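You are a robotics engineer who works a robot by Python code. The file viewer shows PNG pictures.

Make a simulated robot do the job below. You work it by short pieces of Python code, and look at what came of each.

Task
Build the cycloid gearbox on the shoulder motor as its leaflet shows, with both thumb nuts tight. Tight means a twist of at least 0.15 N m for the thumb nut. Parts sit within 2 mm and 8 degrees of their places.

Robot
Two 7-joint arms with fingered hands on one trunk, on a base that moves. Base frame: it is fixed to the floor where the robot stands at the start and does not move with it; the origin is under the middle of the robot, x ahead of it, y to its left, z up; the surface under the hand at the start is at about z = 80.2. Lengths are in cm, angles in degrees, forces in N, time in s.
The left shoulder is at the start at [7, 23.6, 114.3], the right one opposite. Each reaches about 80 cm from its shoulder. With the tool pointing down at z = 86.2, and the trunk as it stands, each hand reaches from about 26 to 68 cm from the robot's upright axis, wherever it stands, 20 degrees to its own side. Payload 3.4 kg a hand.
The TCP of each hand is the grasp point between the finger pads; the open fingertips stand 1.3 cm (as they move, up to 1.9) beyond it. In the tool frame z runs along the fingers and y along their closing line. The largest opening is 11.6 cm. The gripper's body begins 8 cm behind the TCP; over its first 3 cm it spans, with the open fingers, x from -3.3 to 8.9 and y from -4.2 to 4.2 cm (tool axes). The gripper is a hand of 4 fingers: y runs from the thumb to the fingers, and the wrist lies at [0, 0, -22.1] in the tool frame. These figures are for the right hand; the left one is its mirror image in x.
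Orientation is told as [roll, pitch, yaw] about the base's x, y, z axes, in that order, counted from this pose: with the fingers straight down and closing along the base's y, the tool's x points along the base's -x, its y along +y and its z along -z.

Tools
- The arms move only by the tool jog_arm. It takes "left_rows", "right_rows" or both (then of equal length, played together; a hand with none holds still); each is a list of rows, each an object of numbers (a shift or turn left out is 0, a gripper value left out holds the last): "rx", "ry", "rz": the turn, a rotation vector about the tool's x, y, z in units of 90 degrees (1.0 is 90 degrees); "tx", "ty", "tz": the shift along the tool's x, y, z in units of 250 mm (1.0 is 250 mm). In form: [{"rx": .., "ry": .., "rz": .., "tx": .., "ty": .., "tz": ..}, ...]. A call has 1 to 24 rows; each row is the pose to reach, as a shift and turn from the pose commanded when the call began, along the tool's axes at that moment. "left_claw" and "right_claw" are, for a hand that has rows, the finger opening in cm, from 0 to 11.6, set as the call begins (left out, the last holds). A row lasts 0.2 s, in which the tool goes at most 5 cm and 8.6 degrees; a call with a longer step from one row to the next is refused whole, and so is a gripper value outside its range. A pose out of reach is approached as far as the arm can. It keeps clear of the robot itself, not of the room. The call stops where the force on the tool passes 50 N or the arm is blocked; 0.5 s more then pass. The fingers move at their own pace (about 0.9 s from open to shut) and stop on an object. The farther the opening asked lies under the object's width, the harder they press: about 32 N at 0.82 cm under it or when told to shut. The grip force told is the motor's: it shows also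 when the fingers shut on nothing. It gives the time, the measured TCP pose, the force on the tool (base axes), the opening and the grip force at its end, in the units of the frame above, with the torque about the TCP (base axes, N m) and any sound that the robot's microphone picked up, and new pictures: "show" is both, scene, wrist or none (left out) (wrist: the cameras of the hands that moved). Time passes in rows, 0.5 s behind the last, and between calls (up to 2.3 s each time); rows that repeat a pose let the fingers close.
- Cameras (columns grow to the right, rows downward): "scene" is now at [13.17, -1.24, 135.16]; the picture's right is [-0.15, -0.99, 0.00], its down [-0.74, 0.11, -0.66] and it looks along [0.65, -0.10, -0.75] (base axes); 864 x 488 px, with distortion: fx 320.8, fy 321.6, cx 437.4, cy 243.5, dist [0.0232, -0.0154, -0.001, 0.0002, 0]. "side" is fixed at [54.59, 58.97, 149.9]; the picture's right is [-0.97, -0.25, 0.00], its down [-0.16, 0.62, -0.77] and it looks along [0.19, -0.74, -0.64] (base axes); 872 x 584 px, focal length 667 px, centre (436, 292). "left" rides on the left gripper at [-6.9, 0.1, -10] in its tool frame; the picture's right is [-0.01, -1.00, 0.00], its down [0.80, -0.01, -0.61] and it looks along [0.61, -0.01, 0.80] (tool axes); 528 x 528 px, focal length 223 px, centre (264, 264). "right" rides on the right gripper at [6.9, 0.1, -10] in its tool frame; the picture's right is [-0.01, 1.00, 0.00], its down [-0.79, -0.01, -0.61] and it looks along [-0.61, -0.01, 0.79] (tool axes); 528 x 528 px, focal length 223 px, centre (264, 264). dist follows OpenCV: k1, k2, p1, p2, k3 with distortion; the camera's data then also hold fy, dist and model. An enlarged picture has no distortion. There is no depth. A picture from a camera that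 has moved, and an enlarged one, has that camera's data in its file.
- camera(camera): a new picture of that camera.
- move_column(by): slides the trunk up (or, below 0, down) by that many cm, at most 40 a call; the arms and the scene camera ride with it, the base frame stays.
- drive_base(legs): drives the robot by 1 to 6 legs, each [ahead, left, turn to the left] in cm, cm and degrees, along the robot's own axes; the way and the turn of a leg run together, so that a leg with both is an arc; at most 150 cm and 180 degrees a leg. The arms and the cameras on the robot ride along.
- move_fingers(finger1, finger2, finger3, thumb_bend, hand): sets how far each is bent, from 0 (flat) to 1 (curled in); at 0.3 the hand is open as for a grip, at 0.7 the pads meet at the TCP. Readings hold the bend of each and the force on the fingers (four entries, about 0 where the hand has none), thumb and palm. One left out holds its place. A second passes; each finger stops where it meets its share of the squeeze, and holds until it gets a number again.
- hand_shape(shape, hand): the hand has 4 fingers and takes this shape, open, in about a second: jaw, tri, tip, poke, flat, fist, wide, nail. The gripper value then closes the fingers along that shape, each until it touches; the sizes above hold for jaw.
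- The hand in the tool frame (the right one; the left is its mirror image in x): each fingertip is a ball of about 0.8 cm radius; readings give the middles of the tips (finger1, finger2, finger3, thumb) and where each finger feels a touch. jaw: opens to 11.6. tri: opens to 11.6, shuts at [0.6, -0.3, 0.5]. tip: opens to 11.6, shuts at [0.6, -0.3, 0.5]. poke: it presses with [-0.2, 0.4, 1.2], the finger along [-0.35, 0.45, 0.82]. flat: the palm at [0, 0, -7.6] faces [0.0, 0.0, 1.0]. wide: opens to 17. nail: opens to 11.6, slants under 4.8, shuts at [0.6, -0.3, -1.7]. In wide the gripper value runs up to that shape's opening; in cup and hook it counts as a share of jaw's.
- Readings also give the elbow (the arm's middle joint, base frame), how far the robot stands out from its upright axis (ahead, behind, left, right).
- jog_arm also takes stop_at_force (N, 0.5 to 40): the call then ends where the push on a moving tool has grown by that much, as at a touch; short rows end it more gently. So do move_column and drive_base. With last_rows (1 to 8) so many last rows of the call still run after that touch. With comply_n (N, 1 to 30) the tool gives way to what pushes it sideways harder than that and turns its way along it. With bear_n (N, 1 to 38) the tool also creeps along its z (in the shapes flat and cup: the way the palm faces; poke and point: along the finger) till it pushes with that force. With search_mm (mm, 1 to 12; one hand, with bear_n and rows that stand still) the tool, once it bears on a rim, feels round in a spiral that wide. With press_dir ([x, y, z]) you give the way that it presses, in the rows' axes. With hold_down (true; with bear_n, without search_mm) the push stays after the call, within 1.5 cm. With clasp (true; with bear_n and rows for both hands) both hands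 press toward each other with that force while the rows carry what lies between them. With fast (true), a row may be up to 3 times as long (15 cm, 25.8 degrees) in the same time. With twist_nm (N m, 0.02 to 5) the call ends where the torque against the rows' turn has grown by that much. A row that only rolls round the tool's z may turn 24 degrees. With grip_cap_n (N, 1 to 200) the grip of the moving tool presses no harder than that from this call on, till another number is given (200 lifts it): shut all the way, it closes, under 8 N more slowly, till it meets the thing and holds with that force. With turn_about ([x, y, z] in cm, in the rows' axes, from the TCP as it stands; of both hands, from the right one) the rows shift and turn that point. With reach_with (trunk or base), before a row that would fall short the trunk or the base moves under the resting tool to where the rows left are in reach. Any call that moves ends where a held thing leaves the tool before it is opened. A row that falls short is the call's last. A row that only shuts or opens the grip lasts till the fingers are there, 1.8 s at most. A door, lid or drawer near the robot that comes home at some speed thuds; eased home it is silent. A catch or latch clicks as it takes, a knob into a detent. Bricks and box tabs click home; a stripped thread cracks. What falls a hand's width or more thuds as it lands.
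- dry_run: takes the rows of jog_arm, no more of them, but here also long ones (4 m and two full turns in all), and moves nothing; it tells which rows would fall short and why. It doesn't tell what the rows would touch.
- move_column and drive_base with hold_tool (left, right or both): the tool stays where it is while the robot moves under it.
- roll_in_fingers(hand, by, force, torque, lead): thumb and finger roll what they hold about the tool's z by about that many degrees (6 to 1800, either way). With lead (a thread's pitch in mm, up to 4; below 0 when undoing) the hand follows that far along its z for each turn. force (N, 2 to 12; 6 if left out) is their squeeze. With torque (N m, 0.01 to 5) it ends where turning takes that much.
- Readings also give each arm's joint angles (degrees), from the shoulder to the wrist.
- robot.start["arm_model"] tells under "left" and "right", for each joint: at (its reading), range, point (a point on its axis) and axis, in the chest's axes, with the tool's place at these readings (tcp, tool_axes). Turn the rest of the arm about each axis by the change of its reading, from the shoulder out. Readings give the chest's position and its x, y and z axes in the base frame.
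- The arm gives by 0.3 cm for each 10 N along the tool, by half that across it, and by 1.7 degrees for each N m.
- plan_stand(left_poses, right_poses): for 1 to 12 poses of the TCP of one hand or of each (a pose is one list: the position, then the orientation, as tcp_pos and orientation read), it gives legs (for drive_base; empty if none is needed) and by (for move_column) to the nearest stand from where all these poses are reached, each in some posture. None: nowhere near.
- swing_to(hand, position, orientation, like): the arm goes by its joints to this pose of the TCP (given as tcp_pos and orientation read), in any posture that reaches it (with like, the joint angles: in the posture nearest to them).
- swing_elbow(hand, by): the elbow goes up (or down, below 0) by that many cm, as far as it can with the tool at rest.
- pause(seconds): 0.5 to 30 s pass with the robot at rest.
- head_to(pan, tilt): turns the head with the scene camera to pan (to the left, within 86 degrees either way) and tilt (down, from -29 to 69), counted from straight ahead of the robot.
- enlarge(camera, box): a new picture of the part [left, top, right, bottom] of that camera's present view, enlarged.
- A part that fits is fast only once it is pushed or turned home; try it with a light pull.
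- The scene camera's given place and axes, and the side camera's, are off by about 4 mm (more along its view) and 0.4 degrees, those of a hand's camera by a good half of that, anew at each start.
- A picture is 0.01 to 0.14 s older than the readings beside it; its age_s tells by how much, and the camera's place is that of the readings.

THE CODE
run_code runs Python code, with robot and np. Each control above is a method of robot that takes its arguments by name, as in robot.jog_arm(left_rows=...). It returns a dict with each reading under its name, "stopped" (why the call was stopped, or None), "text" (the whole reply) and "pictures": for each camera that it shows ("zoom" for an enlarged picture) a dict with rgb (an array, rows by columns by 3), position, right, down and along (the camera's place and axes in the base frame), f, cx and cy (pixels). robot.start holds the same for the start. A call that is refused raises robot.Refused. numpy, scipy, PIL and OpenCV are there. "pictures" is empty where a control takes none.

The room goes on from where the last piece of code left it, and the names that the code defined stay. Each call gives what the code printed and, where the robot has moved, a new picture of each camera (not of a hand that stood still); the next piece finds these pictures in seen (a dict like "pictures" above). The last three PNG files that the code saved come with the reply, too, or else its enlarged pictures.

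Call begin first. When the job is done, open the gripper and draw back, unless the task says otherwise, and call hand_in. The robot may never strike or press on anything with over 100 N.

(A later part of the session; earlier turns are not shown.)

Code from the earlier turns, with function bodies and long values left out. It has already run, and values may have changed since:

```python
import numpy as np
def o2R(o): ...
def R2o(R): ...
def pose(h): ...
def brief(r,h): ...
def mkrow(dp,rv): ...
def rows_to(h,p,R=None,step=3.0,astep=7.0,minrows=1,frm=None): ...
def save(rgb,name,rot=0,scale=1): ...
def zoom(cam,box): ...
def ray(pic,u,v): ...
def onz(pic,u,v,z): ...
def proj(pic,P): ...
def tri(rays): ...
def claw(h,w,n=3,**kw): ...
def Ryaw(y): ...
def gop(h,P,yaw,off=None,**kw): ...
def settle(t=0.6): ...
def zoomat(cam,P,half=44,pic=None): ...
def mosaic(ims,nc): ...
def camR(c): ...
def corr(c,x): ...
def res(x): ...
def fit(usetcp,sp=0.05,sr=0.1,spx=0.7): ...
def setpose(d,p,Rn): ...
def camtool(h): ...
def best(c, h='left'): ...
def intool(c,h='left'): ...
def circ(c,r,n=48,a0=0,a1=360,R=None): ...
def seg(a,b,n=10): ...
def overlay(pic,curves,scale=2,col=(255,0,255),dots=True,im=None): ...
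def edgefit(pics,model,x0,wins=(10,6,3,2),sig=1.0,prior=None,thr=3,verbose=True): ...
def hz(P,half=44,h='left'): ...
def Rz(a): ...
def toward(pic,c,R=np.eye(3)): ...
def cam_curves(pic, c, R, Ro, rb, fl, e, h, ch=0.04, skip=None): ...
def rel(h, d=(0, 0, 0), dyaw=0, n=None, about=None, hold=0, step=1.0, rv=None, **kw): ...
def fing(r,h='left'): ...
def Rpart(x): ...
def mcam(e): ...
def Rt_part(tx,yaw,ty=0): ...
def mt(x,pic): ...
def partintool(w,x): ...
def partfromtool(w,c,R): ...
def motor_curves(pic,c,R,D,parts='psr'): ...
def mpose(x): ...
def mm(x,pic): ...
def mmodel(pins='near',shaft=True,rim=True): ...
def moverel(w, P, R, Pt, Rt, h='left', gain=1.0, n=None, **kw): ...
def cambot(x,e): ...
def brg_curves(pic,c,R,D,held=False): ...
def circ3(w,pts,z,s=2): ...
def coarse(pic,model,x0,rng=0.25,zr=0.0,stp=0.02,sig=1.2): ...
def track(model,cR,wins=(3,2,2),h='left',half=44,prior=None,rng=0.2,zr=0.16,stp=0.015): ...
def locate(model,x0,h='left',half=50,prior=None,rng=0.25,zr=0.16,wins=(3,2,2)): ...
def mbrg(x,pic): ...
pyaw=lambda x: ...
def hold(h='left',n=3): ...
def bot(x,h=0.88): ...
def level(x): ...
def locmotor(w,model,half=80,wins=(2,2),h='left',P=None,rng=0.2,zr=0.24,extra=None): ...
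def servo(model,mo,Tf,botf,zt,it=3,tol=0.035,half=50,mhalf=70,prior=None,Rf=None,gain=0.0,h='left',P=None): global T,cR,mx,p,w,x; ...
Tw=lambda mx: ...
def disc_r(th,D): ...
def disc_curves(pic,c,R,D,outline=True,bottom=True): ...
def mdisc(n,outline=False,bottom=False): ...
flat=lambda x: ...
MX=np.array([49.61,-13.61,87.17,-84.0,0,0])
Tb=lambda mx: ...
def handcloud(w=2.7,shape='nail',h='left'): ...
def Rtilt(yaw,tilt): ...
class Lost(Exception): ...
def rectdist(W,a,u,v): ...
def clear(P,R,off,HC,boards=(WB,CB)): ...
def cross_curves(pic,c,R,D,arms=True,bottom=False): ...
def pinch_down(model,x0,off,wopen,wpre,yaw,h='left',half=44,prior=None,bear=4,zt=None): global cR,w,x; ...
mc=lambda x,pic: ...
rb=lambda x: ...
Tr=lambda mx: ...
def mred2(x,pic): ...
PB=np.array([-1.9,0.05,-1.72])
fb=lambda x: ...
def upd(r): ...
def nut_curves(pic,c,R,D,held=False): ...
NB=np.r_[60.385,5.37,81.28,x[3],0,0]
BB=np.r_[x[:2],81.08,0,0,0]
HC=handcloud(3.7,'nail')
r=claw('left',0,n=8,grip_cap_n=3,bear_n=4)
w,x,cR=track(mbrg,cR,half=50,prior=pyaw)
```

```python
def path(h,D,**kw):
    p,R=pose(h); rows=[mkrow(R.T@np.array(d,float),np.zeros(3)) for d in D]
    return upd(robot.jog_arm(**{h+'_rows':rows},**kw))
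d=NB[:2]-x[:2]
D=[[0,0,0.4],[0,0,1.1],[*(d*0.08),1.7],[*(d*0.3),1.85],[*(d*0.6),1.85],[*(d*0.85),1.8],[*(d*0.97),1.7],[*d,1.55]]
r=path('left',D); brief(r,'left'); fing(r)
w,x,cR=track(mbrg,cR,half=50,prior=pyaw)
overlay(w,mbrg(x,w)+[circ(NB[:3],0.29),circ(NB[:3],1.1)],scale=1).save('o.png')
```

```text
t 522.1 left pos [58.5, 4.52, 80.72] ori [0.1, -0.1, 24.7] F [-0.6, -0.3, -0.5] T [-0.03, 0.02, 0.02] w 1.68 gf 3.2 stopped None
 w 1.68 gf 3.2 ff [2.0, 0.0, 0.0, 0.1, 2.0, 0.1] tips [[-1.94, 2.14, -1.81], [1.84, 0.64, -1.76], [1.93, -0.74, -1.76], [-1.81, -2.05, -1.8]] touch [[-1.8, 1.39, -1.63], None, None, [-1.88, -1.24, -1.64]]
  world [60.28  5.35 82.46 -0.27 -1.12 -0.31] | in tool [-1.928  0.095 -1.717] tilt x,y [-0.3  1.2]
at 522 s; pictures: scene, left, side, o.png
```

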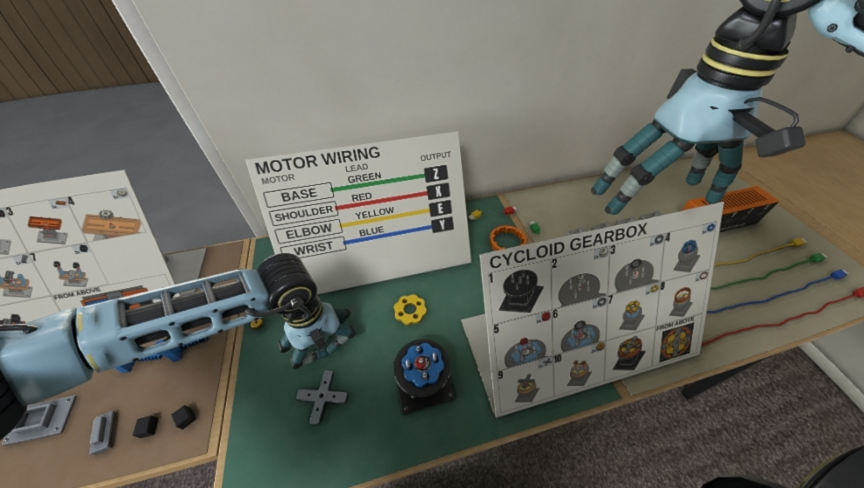

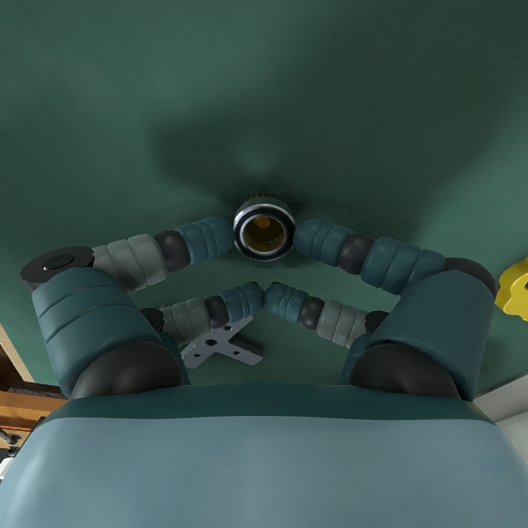

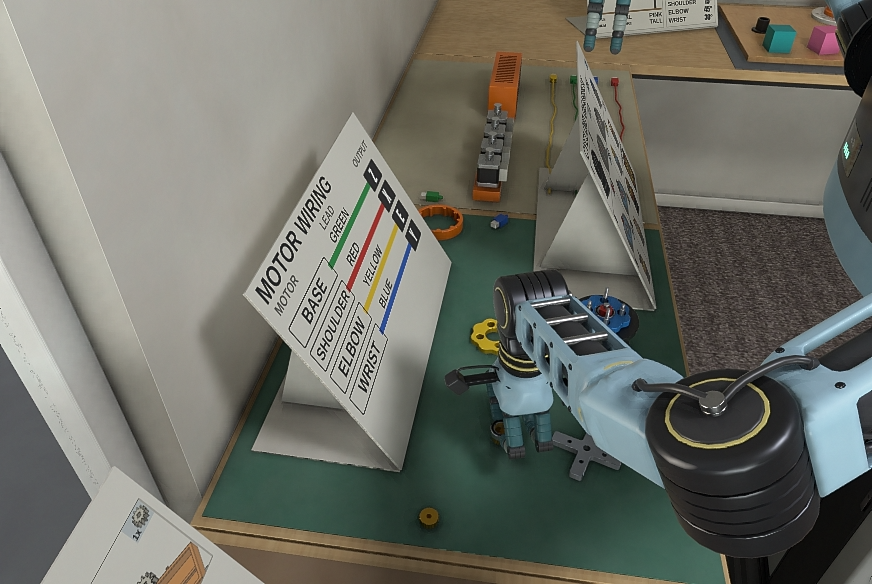

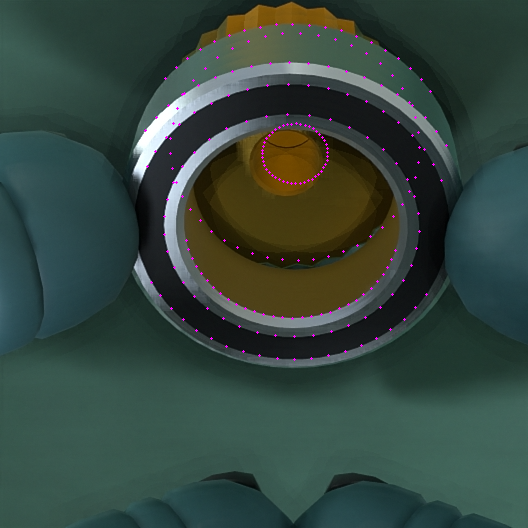

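```python
r=rel('left',[0.02,0.03,-0.34],n=3); brief(r,'left')
w,x,cR=track(mbrg,cR,half=50,prior=pyaw)
r=claw('left',3.5,n=4); r=settle(0.5); fing(r)
w,x,cR=locate(mbrg,x,half=50,prior=pyaw)
overlay(w,mbrg(x,w),scale=1).save('o.png')
```

```text
t 522.7 left pos [58.58, 4.48, 80.52] ori [0.2, -0.2, 24.7] F [0.2, 0.2, 1.6] T [0.03, -0.02, 0.03] w 1.68 gf 2.9 stopped None
  world [60.28  5.33 82.35  2.11 -0.22 -0.08] | in tool [-1.923  0.089 -1.796] tilt x,y [-0.2  0.4]
 w 3.53 gf 0.1 ff [0.0, 0.1, 0.1, 0.0, 0.0, 0.0] tips [[-1.91, 2.47, -1.7], [1.92, 2.45, -1.66], [1.87, -2.44, -1.79], [-1.81, -2.47, -1.68]] touch None
  world [60.25  5.35 82.43  3.01  0.04 -0.09] | in tool [-1.955  0.107 -1.953]
at 525 s; pictures: scene, left, side, o.png
```

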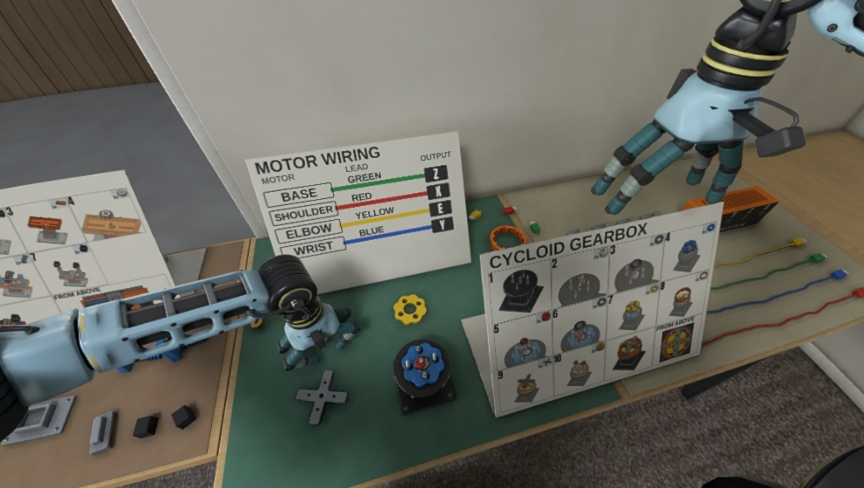

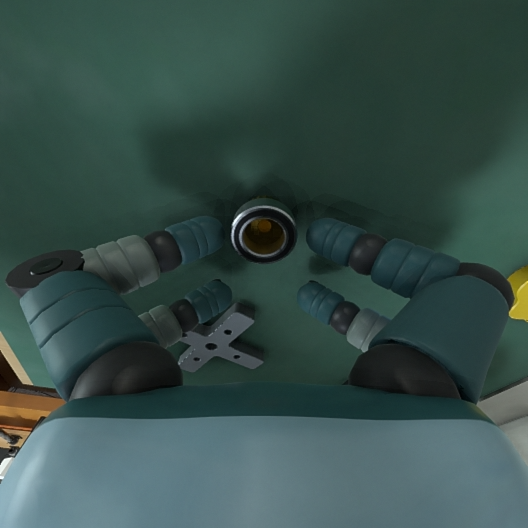

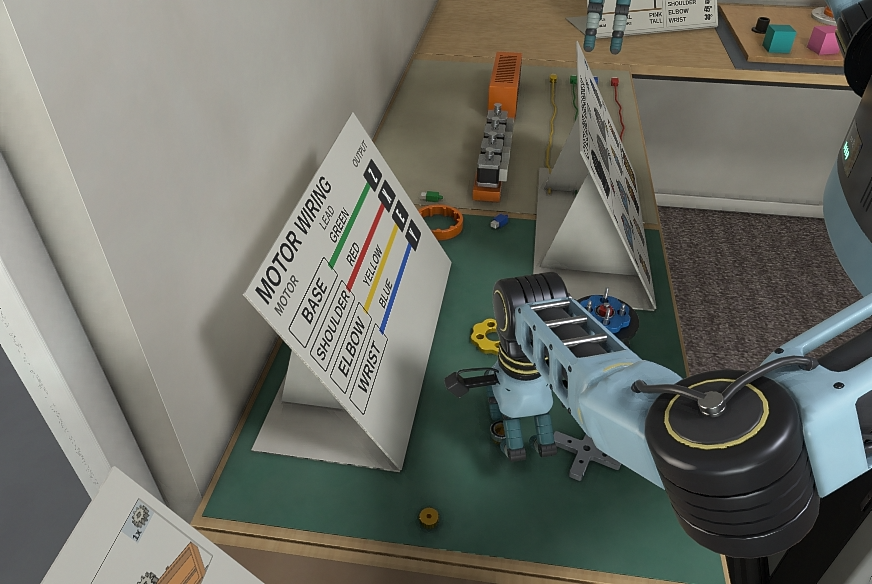

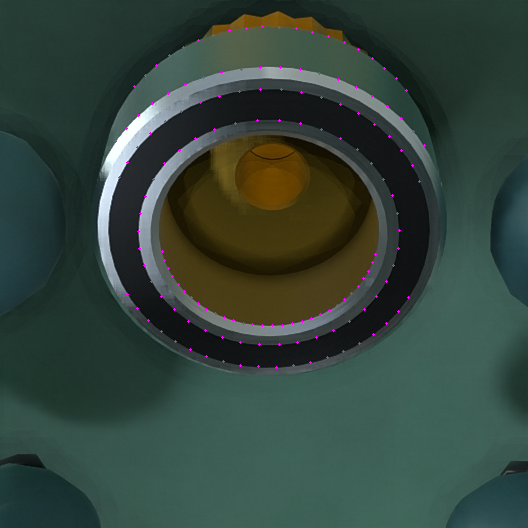

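```python
d=w['tR']@(cR[0]-np.array([-1.9,0.05,-2.12])); r=rel('left',d,n=2); r=claw('left',3.2,n=2); r=settle(0.5)
w,x,cR=locate(mbrg,x,half=50,prior=pyaw)
r=claw('left',0,n=7,grip_cap_n=3.5); brief(r,'left'); fing(r)
w,x,cR=track(mbrg,cR,half=50,prior=pyaw)
r=rel('left',[0,0,0.9],n=3); brief(r,'left'); fing(r)
w,x,cR=track(mbrg,cR,half=50,prior=pyaw)
overlay(w,mbrg(x,w),scale=1).save('o.png')
```

```text
world [60.36  5.41 82.45  1.04  0.06 -0.03] | in tool [-1.89   0.013 -2.218]
t 529.0 left pos [58.61, 4.59, 80.15] ori [0.2, -0.1, 24.7] F [-0.3, -0.3, 0.5] T [0.0, 0.0, 0.01] w 1.62 gf 3.1 stopped None
 w 1.62 gf 3.1 ff [2.6, 0.0, 0.1, 0.0, 2.5, 0.0] tips [[-1.91, 1.99, -1.74], [1.96, 0.69, -1.78], [1.89, -0.7, -1.79], [-1.8, -2.02, -1.76]] touch [[-1.79, 1.37, -1.7], None, None, [-1.82, -1.42, -1.73]]
  world [60.36  5.41 82.47 -1.95  0.54  0.17] | in tool [-1.892  0.02  -2.25 ] tilt x,y [-0.  -0.4]
t 530.0 left pos [58.72, 4.58, 80.85] ori [0.2, -0.1, 24.7] F [-0.1, 0.0, 0.0] T [0.01, 0.03, -0.01] w 1.57 gf 3.1 stopped None
 w 1.57 gf 3.1 ff [3.6, 0.0, 0.0, 0.0, 3.6, 0.0] tips [[-1.91, 1.99, -1.74], [1.96, 0.69, -1.78], [1.89, -0.7, -1.79], [-1.8, -2.01, -1.79]] touch [[-1.83, 1.32, -1.65], None, None, [-1.81, -1.39, -1.8]]
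  world [60.41  5.43 83.2   0.46  0.41  0.18] | in tool [-1.893  0.052 -2.257] tilt x,y [-0.1 -0.3]
at 530 s; pictures: scene, left, side, o.png
```

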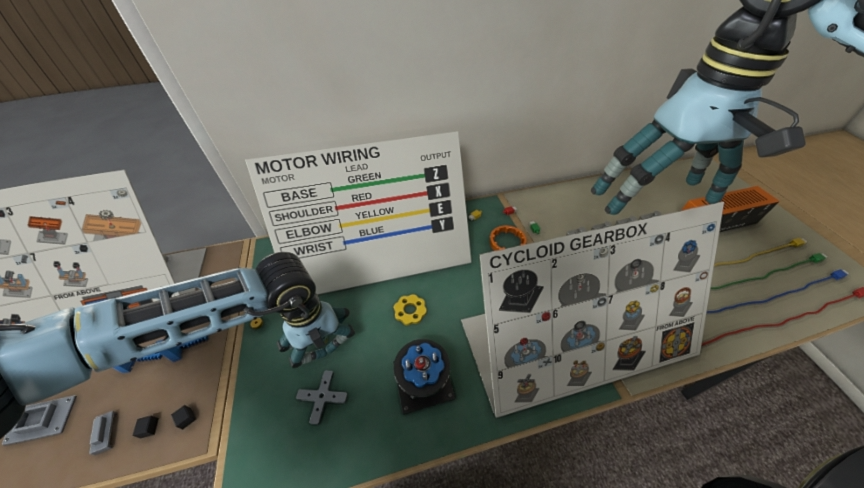

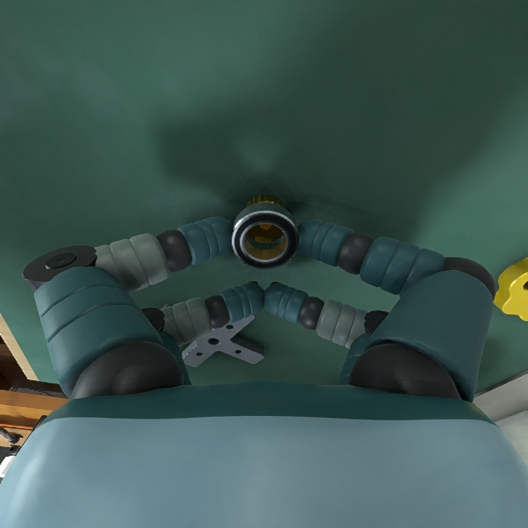

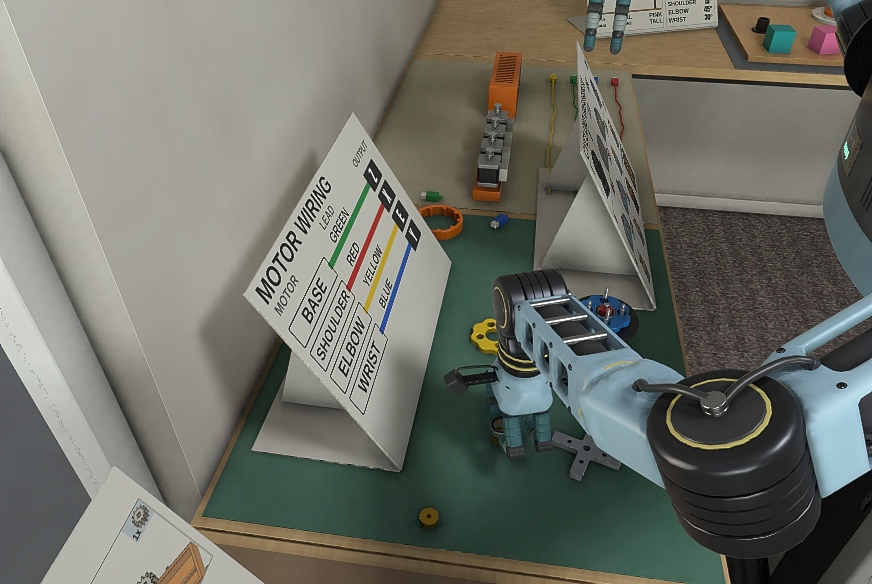

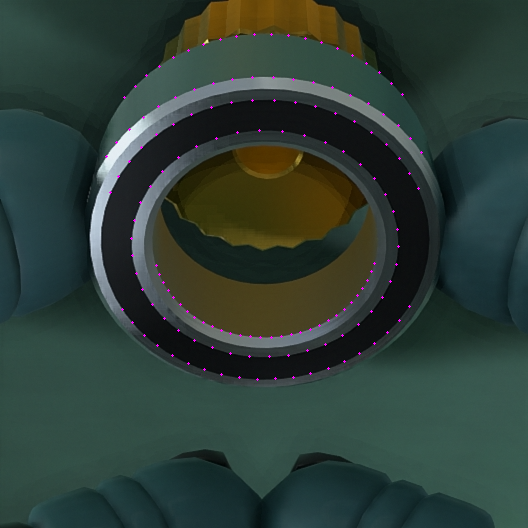

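```python
offB=cR[0].copy()
r=gop('left',[58.5,3,92.5],35,off=offB,step=2.0,astep=5)
T=Tr(MX)
r=gop('left',T+[0,0,4.4],51,off=offB,step=2.5,astep=5); r=settle(0.5); fing(r)
w,x,cR=track(mbrg,cR,half=50,prior=pyaw)
mo=mmodel('near',shaft=False,rim=True)
p,mx=locmotor(w,mo,half=80)
overlay(p,mo(mx,p)+mbrg(x,p),scale=2).save('o.png')
```

```text
t 531.5 left pos [56.96, 2.11, 90.51] ori [-0.3, -0.1, 34.9] F [0.2, 0.4, 0.1] T [-0.02, 0.0, -0.03] w 1.56 gf 3.5 stopped None
t 533.7 left pos [48.41, -15.08, 90.2] ori [0.2, 0.0, 51.3] F [-0.5, -0.5, -1.0] T [-0.02, -0.02, 0.02] w 1.56 gf 3.9 stopped None
 w 1.56 gf 2.8 ff [3.6, 0.1, 0.0, 0.0, 3.4, 0.0] tips [[-1.91, 1.99, -1.74], [1.96, 0.69, -1.78], [1.89, -0.7, -1.79], [-1.8, -2.01, -1.79]] touch [[-1.81, 1.39, -1.71], None, None, [-1.78, -1.35, -1.77]]
  world [ 49.61 -13.68  92.46  20.44   0.18   0.41] | in tool [-1.896  0.05  -2.252] tilt x,y [-0.  -0.3]
  motor [ 49.591 -13.596  87.209 -84.098]
at 534 s; pictures: scene, left, side, o.png
```

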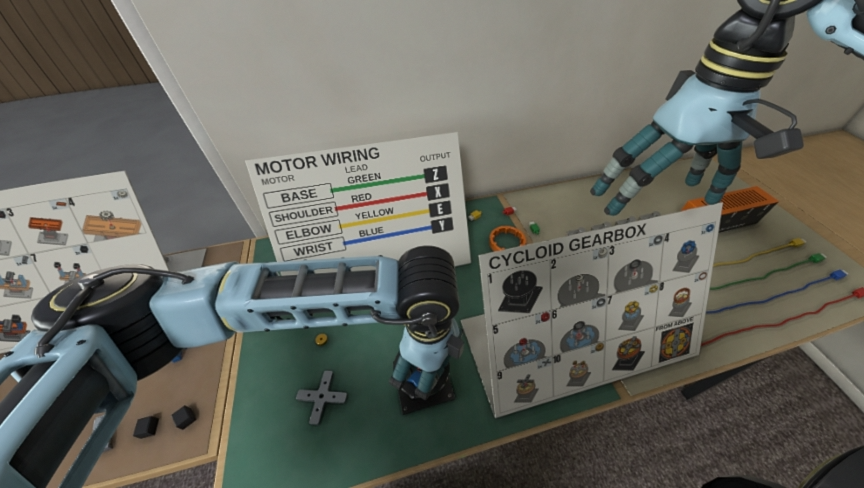

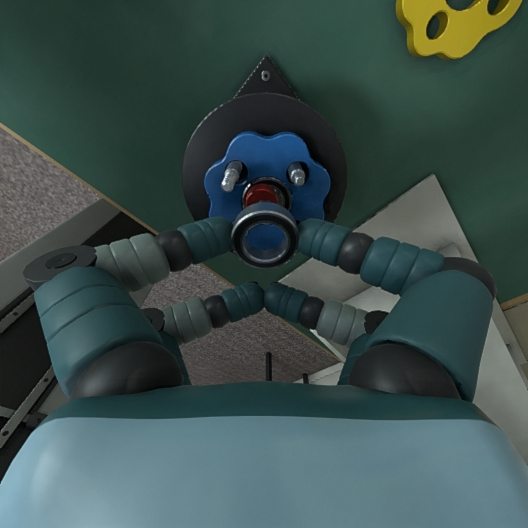

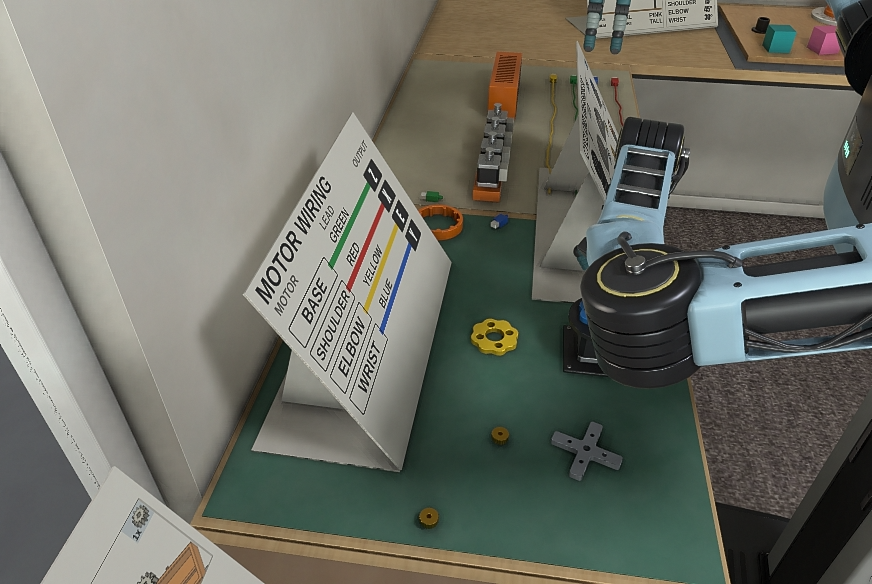

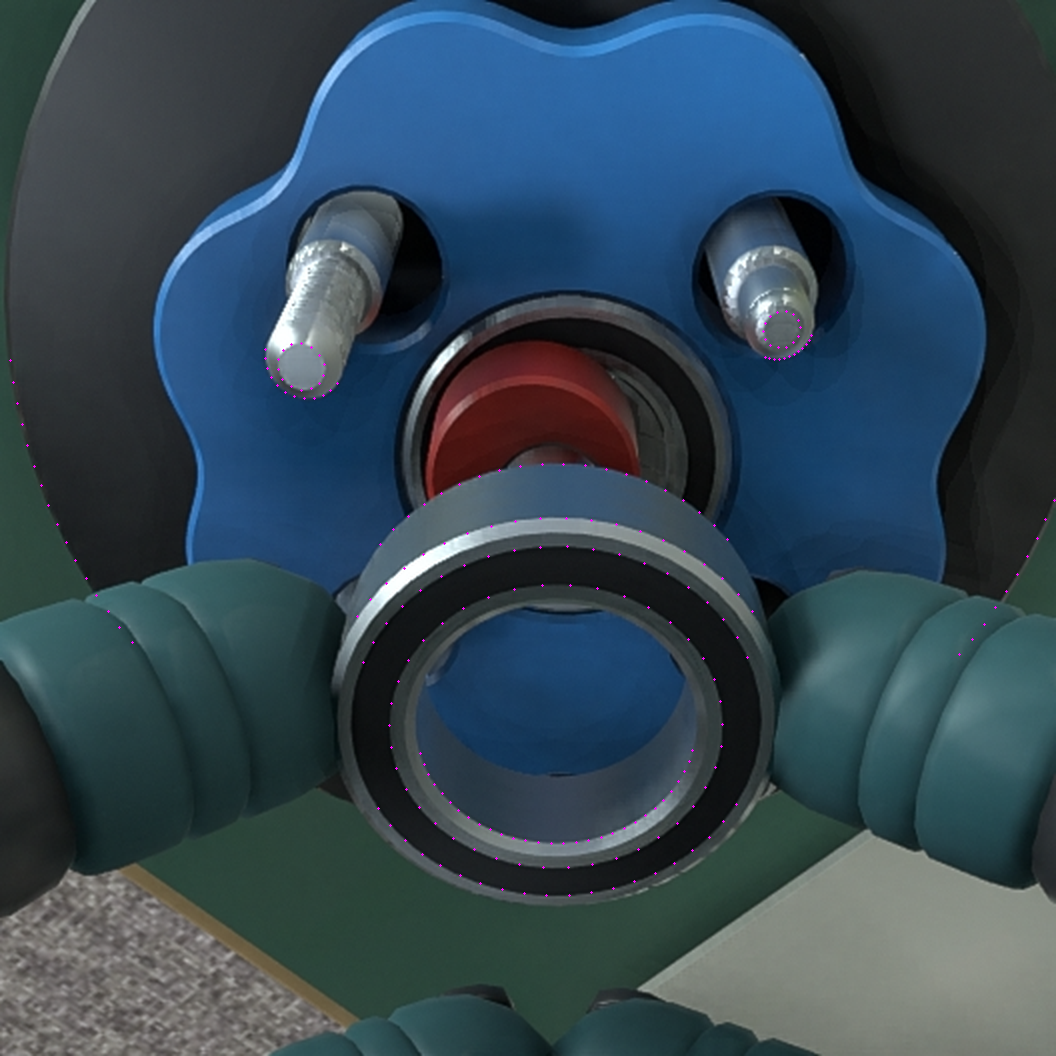

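```python
mo=mmodel('near',shaft=False,rim=False)
e=servo(mbrg,mo,Tr,bot,2.8,it=1,tol=0.08,prior=pyaw)
e=servo(mbrg,mo,Tr,bot,1.2,it=3,tol=0.035,prior=pyaw)
overlay(p,mo(mx,p)+mbrg(x,p)+[circ(T+[0,0,0.88],0.85)],scale=2).save('o.png')
```

```text
world [ 49.61 -13.68  92.46  17.76   0.18   0.4 ] | in tool [-1.897  0.05  -2.253] tilt x,y [-0.  -0.3]
  motor [ 49.583 -13.605  87.177 -84.091]
 bottom - target [ 0.043 -0.272  3.526]
t 535.8 left pos [48.24, -14.85, 89.4] ori [0.1, 0.1, 51.2] F [0.1, -0.3, -0.2] T [-0.02, -0.03, -0.02] w 1.56 gf 3.0 stopped None
  world [ 49.46 -13.3   91.69  10.4    0.2    0.42] | in tool [-1.896  0.05  -2.251] tilt x,y [-0.  -0.3]
  motor [ 49.552 -13.556  87.205 -84.013]
 bottom - target [-0.076  0.061  2.73 ]
  world [ 49.46 -13.3   91.69   2.28   0.18   0.4 ] | in tool [-1.896  0.05  -2.25 ] tilt x,y [-0.  -0.3]
  motor [ 49.551 -13.557  87.202 -84.014]
 bottom - target [-0.075  0.061  2.731]
t 537.5 left pos [48.43, -14.74, 87.98] ori [0.3, 0.1, 51.1] F [0.1, 0.5, -1.1] T [-0.01, 0.01, 0.0] w 1.53 gf 3.2 stopped None
  world [ 49.62 -13.26  90.2   -0.45  -0.43  -0.35] | in tool [-1.898  0.079 -2.233] tilt x,y [0.  0.6]
  motor [ 49.629 -13.578  87.208 -83.673]
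 bottom - target [0.016 0.113 1.231]
t 538.9 left pos [48.37, -14.95, 87.84] ori [0.1, 0.1, 51.2] F [0.3, 0.8, -0.3] T [0.03, 0.06, 0.0] w 1.53 gf 2.8 stopped None
  world [ 49.62 -13.53  90.07  -2.62  -0.4   -0.42] | in tool [-1.898  0.079 -2.233] tilt x,y [0.1 0.6]
  motor [ 49.638 -13.607  87.191 -83.595]
 bottom - target [ 0.008 -0.132  1.122]
t 540.1 left pos [48.41, -14.91, 88.01] ori [0.0, 0.1, 51.2] F [-0.2, 0.2, 0.0] T [-0.01, -0.04, 0.03] w 1.53 gf 3.7 stopped None
  world [ 49.59 -13.37  90.26  -0.7   -0.29  -0.38] | in tool [-1.897  0.079 -2.231] tilt x,y [0.  0.6]
  motor [ 49.683 -13.574  87.249 -83.679]
 bottom - target [-0.062  0.005  1.25 ]
at 541 s; pictures: scene, left, side, o.png
```

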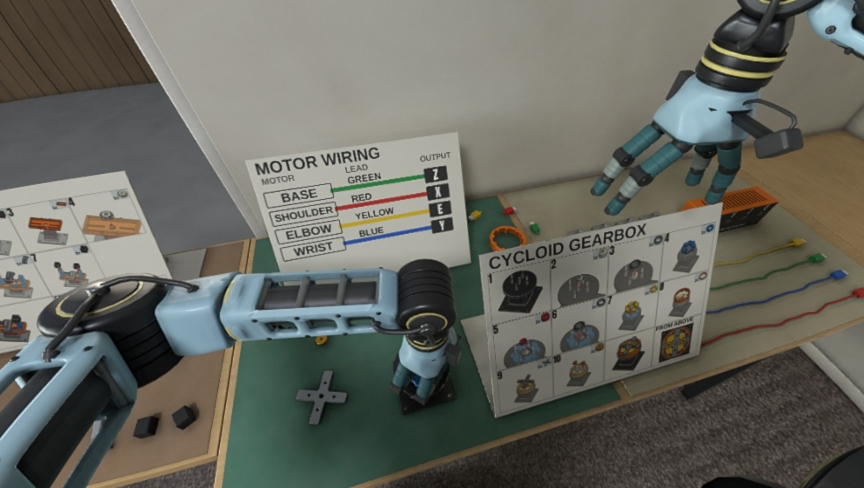

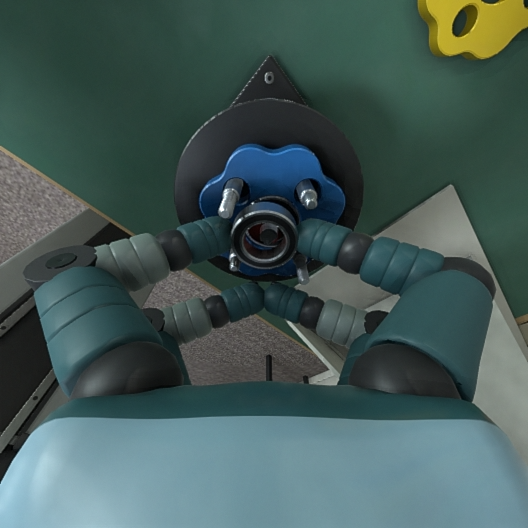

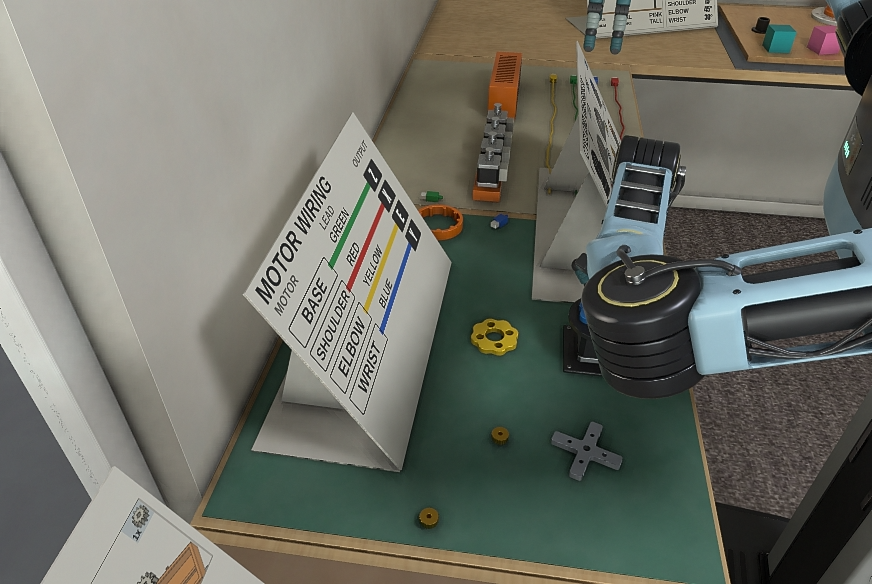

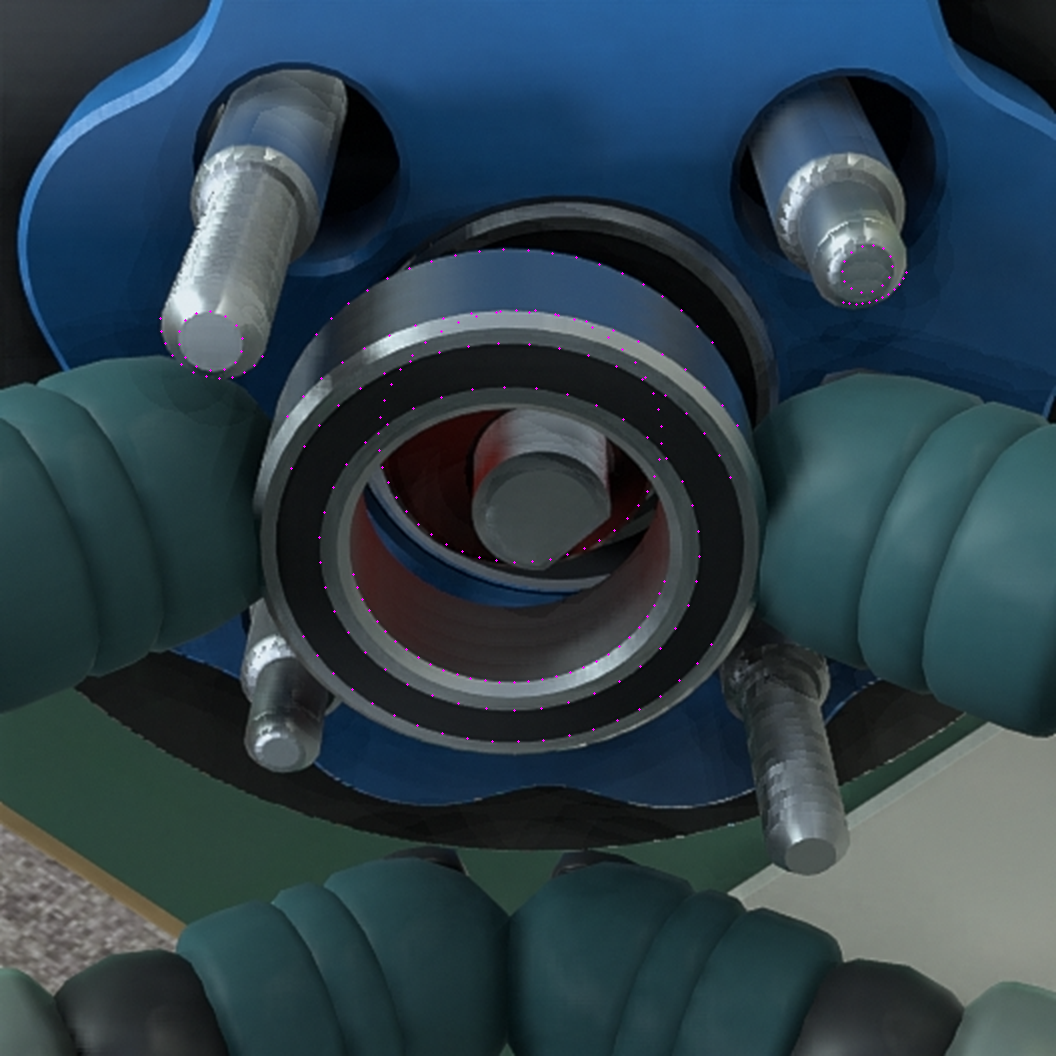

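```python
mo=mmodel('all',shaft=False,rim=False)
e=servo(mbrg,mo,Tr,bot,1.2,it=0,prior=pyaw)
r=rel('left',[-e[0],-e[1],-0.2],n=2,stop_at_force=2); r=settle(0.5)
e=servo(mbrg,mo,Tr,bot,1.0,it=0,prior=pyaw)
overlay(p,mo(mx,p)+mbrg(x,p)+[circ(T+[0,0,0.88],0.85)],scale=2).save('o.png')
```

```text
world [ 49.59 -13.36  90.26   2.01  -0.29  -0.42] | in tool [-1.898  0.08  -2.233] tilt x,y [0.1 0.6]
  motor [ 49.655 -13.585  87.221 -83.967]
 bottom - target [-0.034  0.017  1.28 ]
  world [ 49.58 -13.34  89.99   4.01  -0.39  -0.37] | in tool [-1.897  0.08  -2.231] tilt x,y [0.  0.6]
  motor [ 49.621 -13.586  87.173 -84.009]
 bottom - target [-0.016  0.042  1.058]
at 542 s; pictures: scene, side, o.png
```

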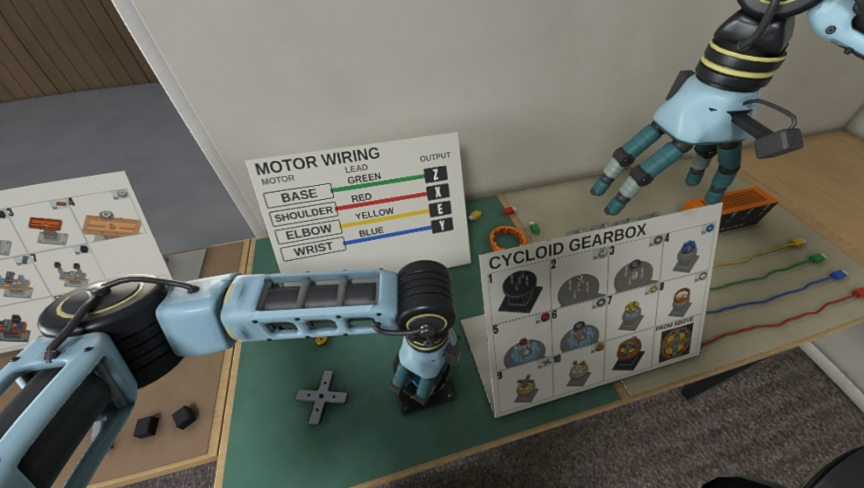

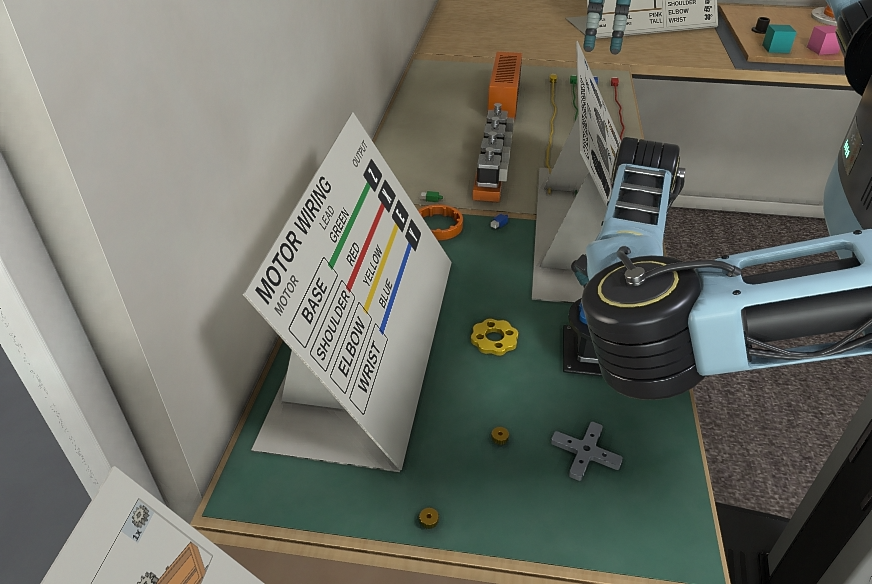

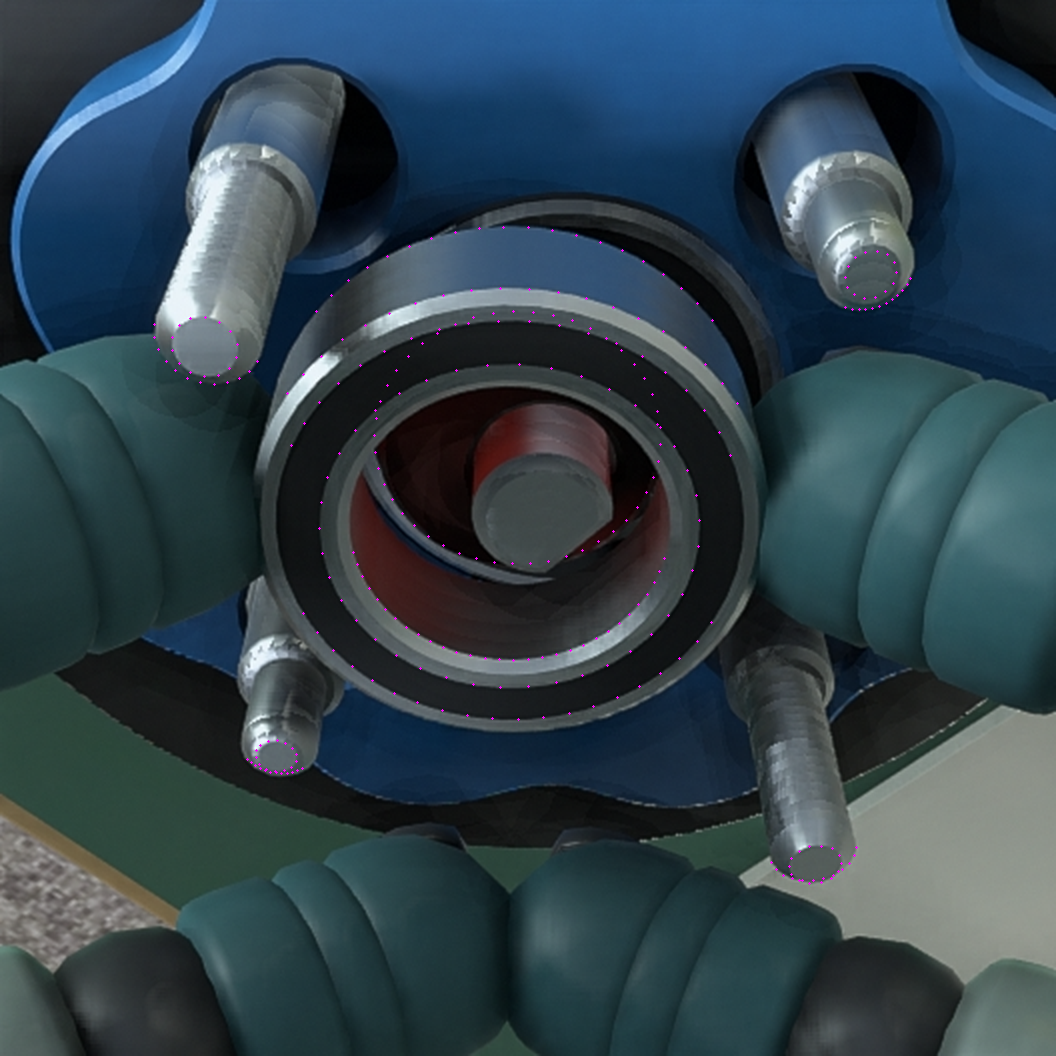

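```python
r=rel('left',[-e[0],-e[1],-0.65],n=7,stop_at_force=2); brief(r,'left'); fing(r); r=settle(0.5)
e=servo(mbrg,mo,Tr,bot,1.0,it=0,prior=pyaw)
overlay(p,mo(mx,p)+mbrg(x,p)+[circ(T+[0,0,0.88],0.85)],scale=2).save('o.png')
```

```text
t 544.0 left pos [48.42, -14.83, 87.29] ori [0.1, 0.1, 51.2] F [-0.7, 1.1, 0.3] T [0.0, 0.0, 0.01] w 1.43 gf 3.7 stopped stopped in row 7 (left hand): the force on the tool changed by as much as was asked; the commanded pose now lies on the row's line, as far along as the tool got
 w 1.43 gf 3.7 ff [1.5, 0.0, 0.0, 0.0, 1.7, 0.0] tips [[-1.83, 1.86, -1.79], [1.97, 0.59, -1.84], [1.82, -0.61, -1.87], [-1.85, -1.91, -1.83]] touch [[-1.75, 1.32, -1.76], None, None, [-1.79, -1.34, -1.85]]
  world [ 49.63 -13.37  89.53   0.69   0.1    0.05] | in tool [-1.895  0.027 -2.157] tilt x,y [ 0.1 -0. ]
  motor [ 49.639 -13.575  87.272 -84.006]
 bottom - target [0.013 0.011 0.493]
at 545 s; pictures: scene, left, side, o.png
```

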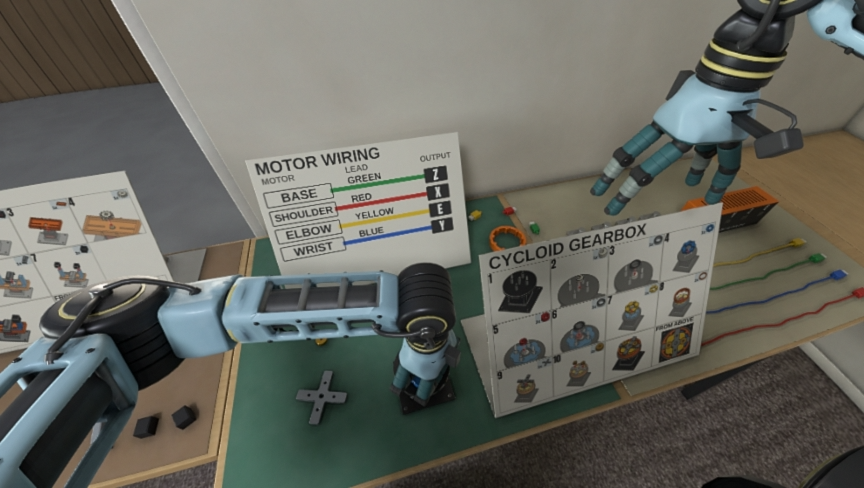

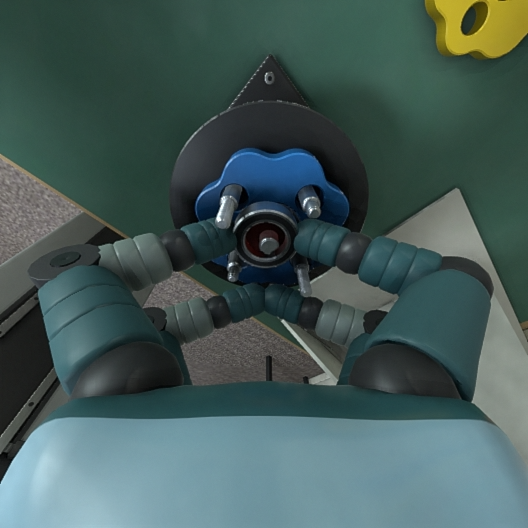

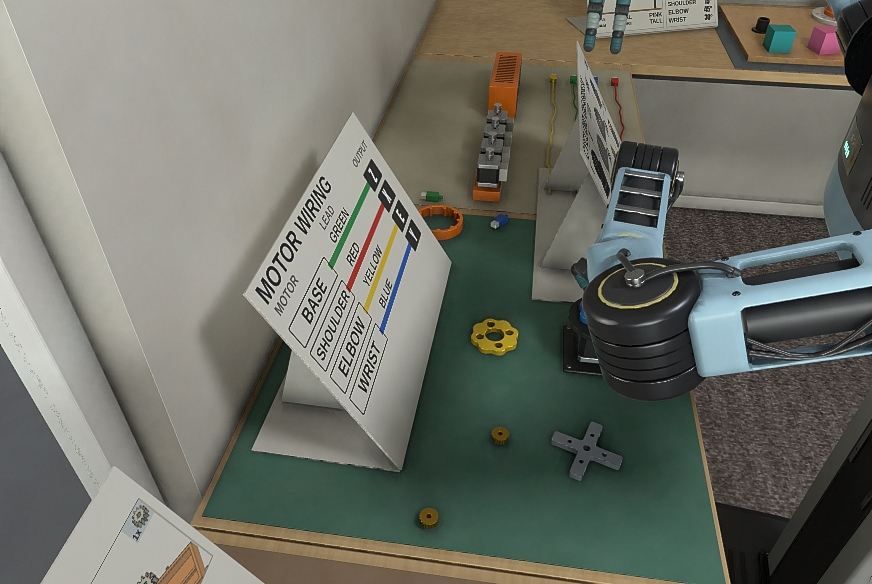

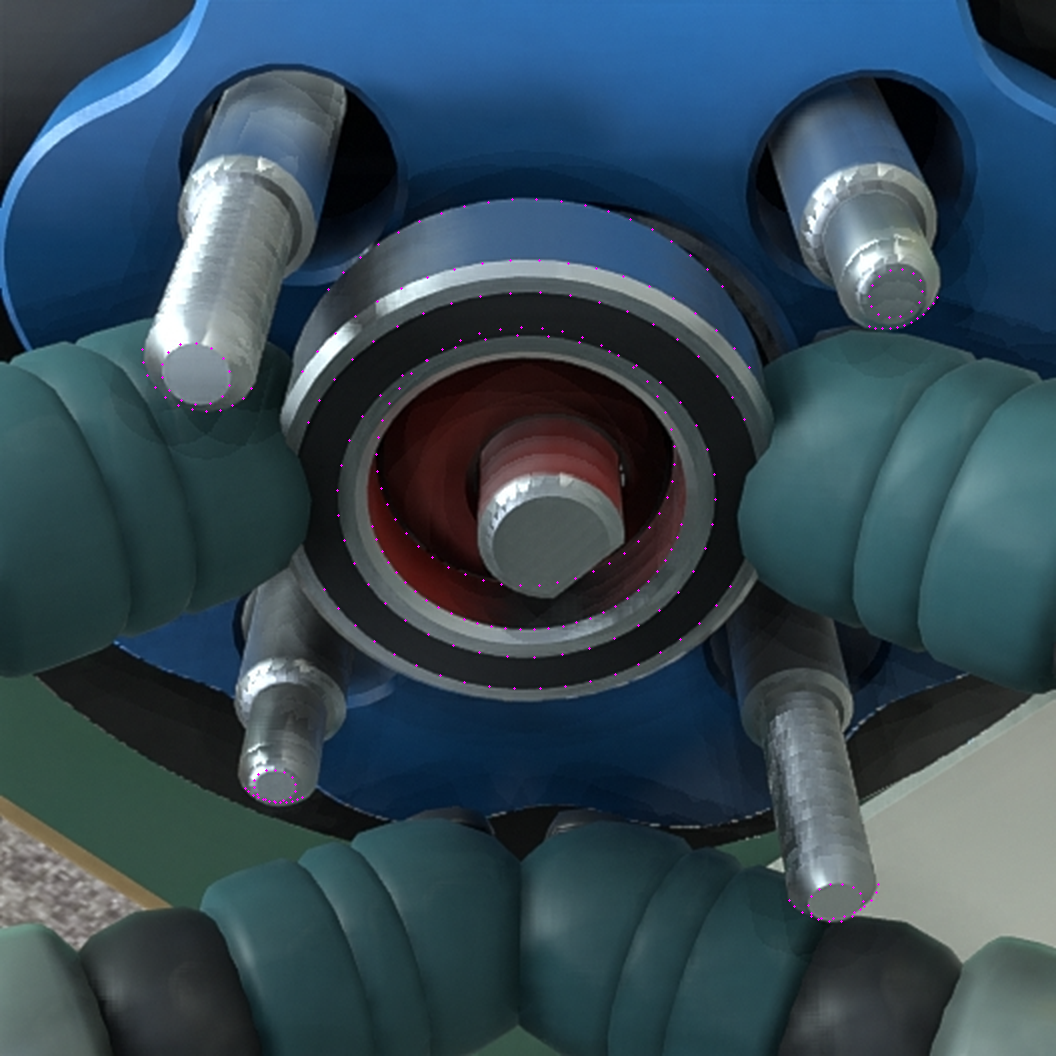

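```python
r=claw('left',3.4,n=4); brief(r,'left')
r=rel('left',[0,0,0.6],n=3,stop_at_force=3); r=settle(0.5)
T=Tr(MX)
w,x,cR=locate(mbrg,np.r_[T+[0,0,0.95],0,0,0],half=50,prior=pyaw,zr=0.4)
p,mx=locmotor(w,mo,half=70); print(bot(x)-Tr(mx))
overlay(p,mo(mx,p)+mbrg(x,p),scale=2).save('o.png')
```

```text
t 546.3 left pos [48.49, -14.91, 87.33] ori [0.1, 0.0, 51.2] F [0.7, -0.5, 3.7] T [0.09, 0.06, -0.01] w 3.43 gf 0.1 stopped None
  world [ 49.68 -13.36  89.     2.44  -0.17  -0.05] | in tool [-1.951  0.085 -1.101]
  motor [ 49.682 -13.574  87.231 -84.043]
[0.01880584 0.01445432 0.00965575]
at 548 s; pictures: scene, left, side, o.png
```

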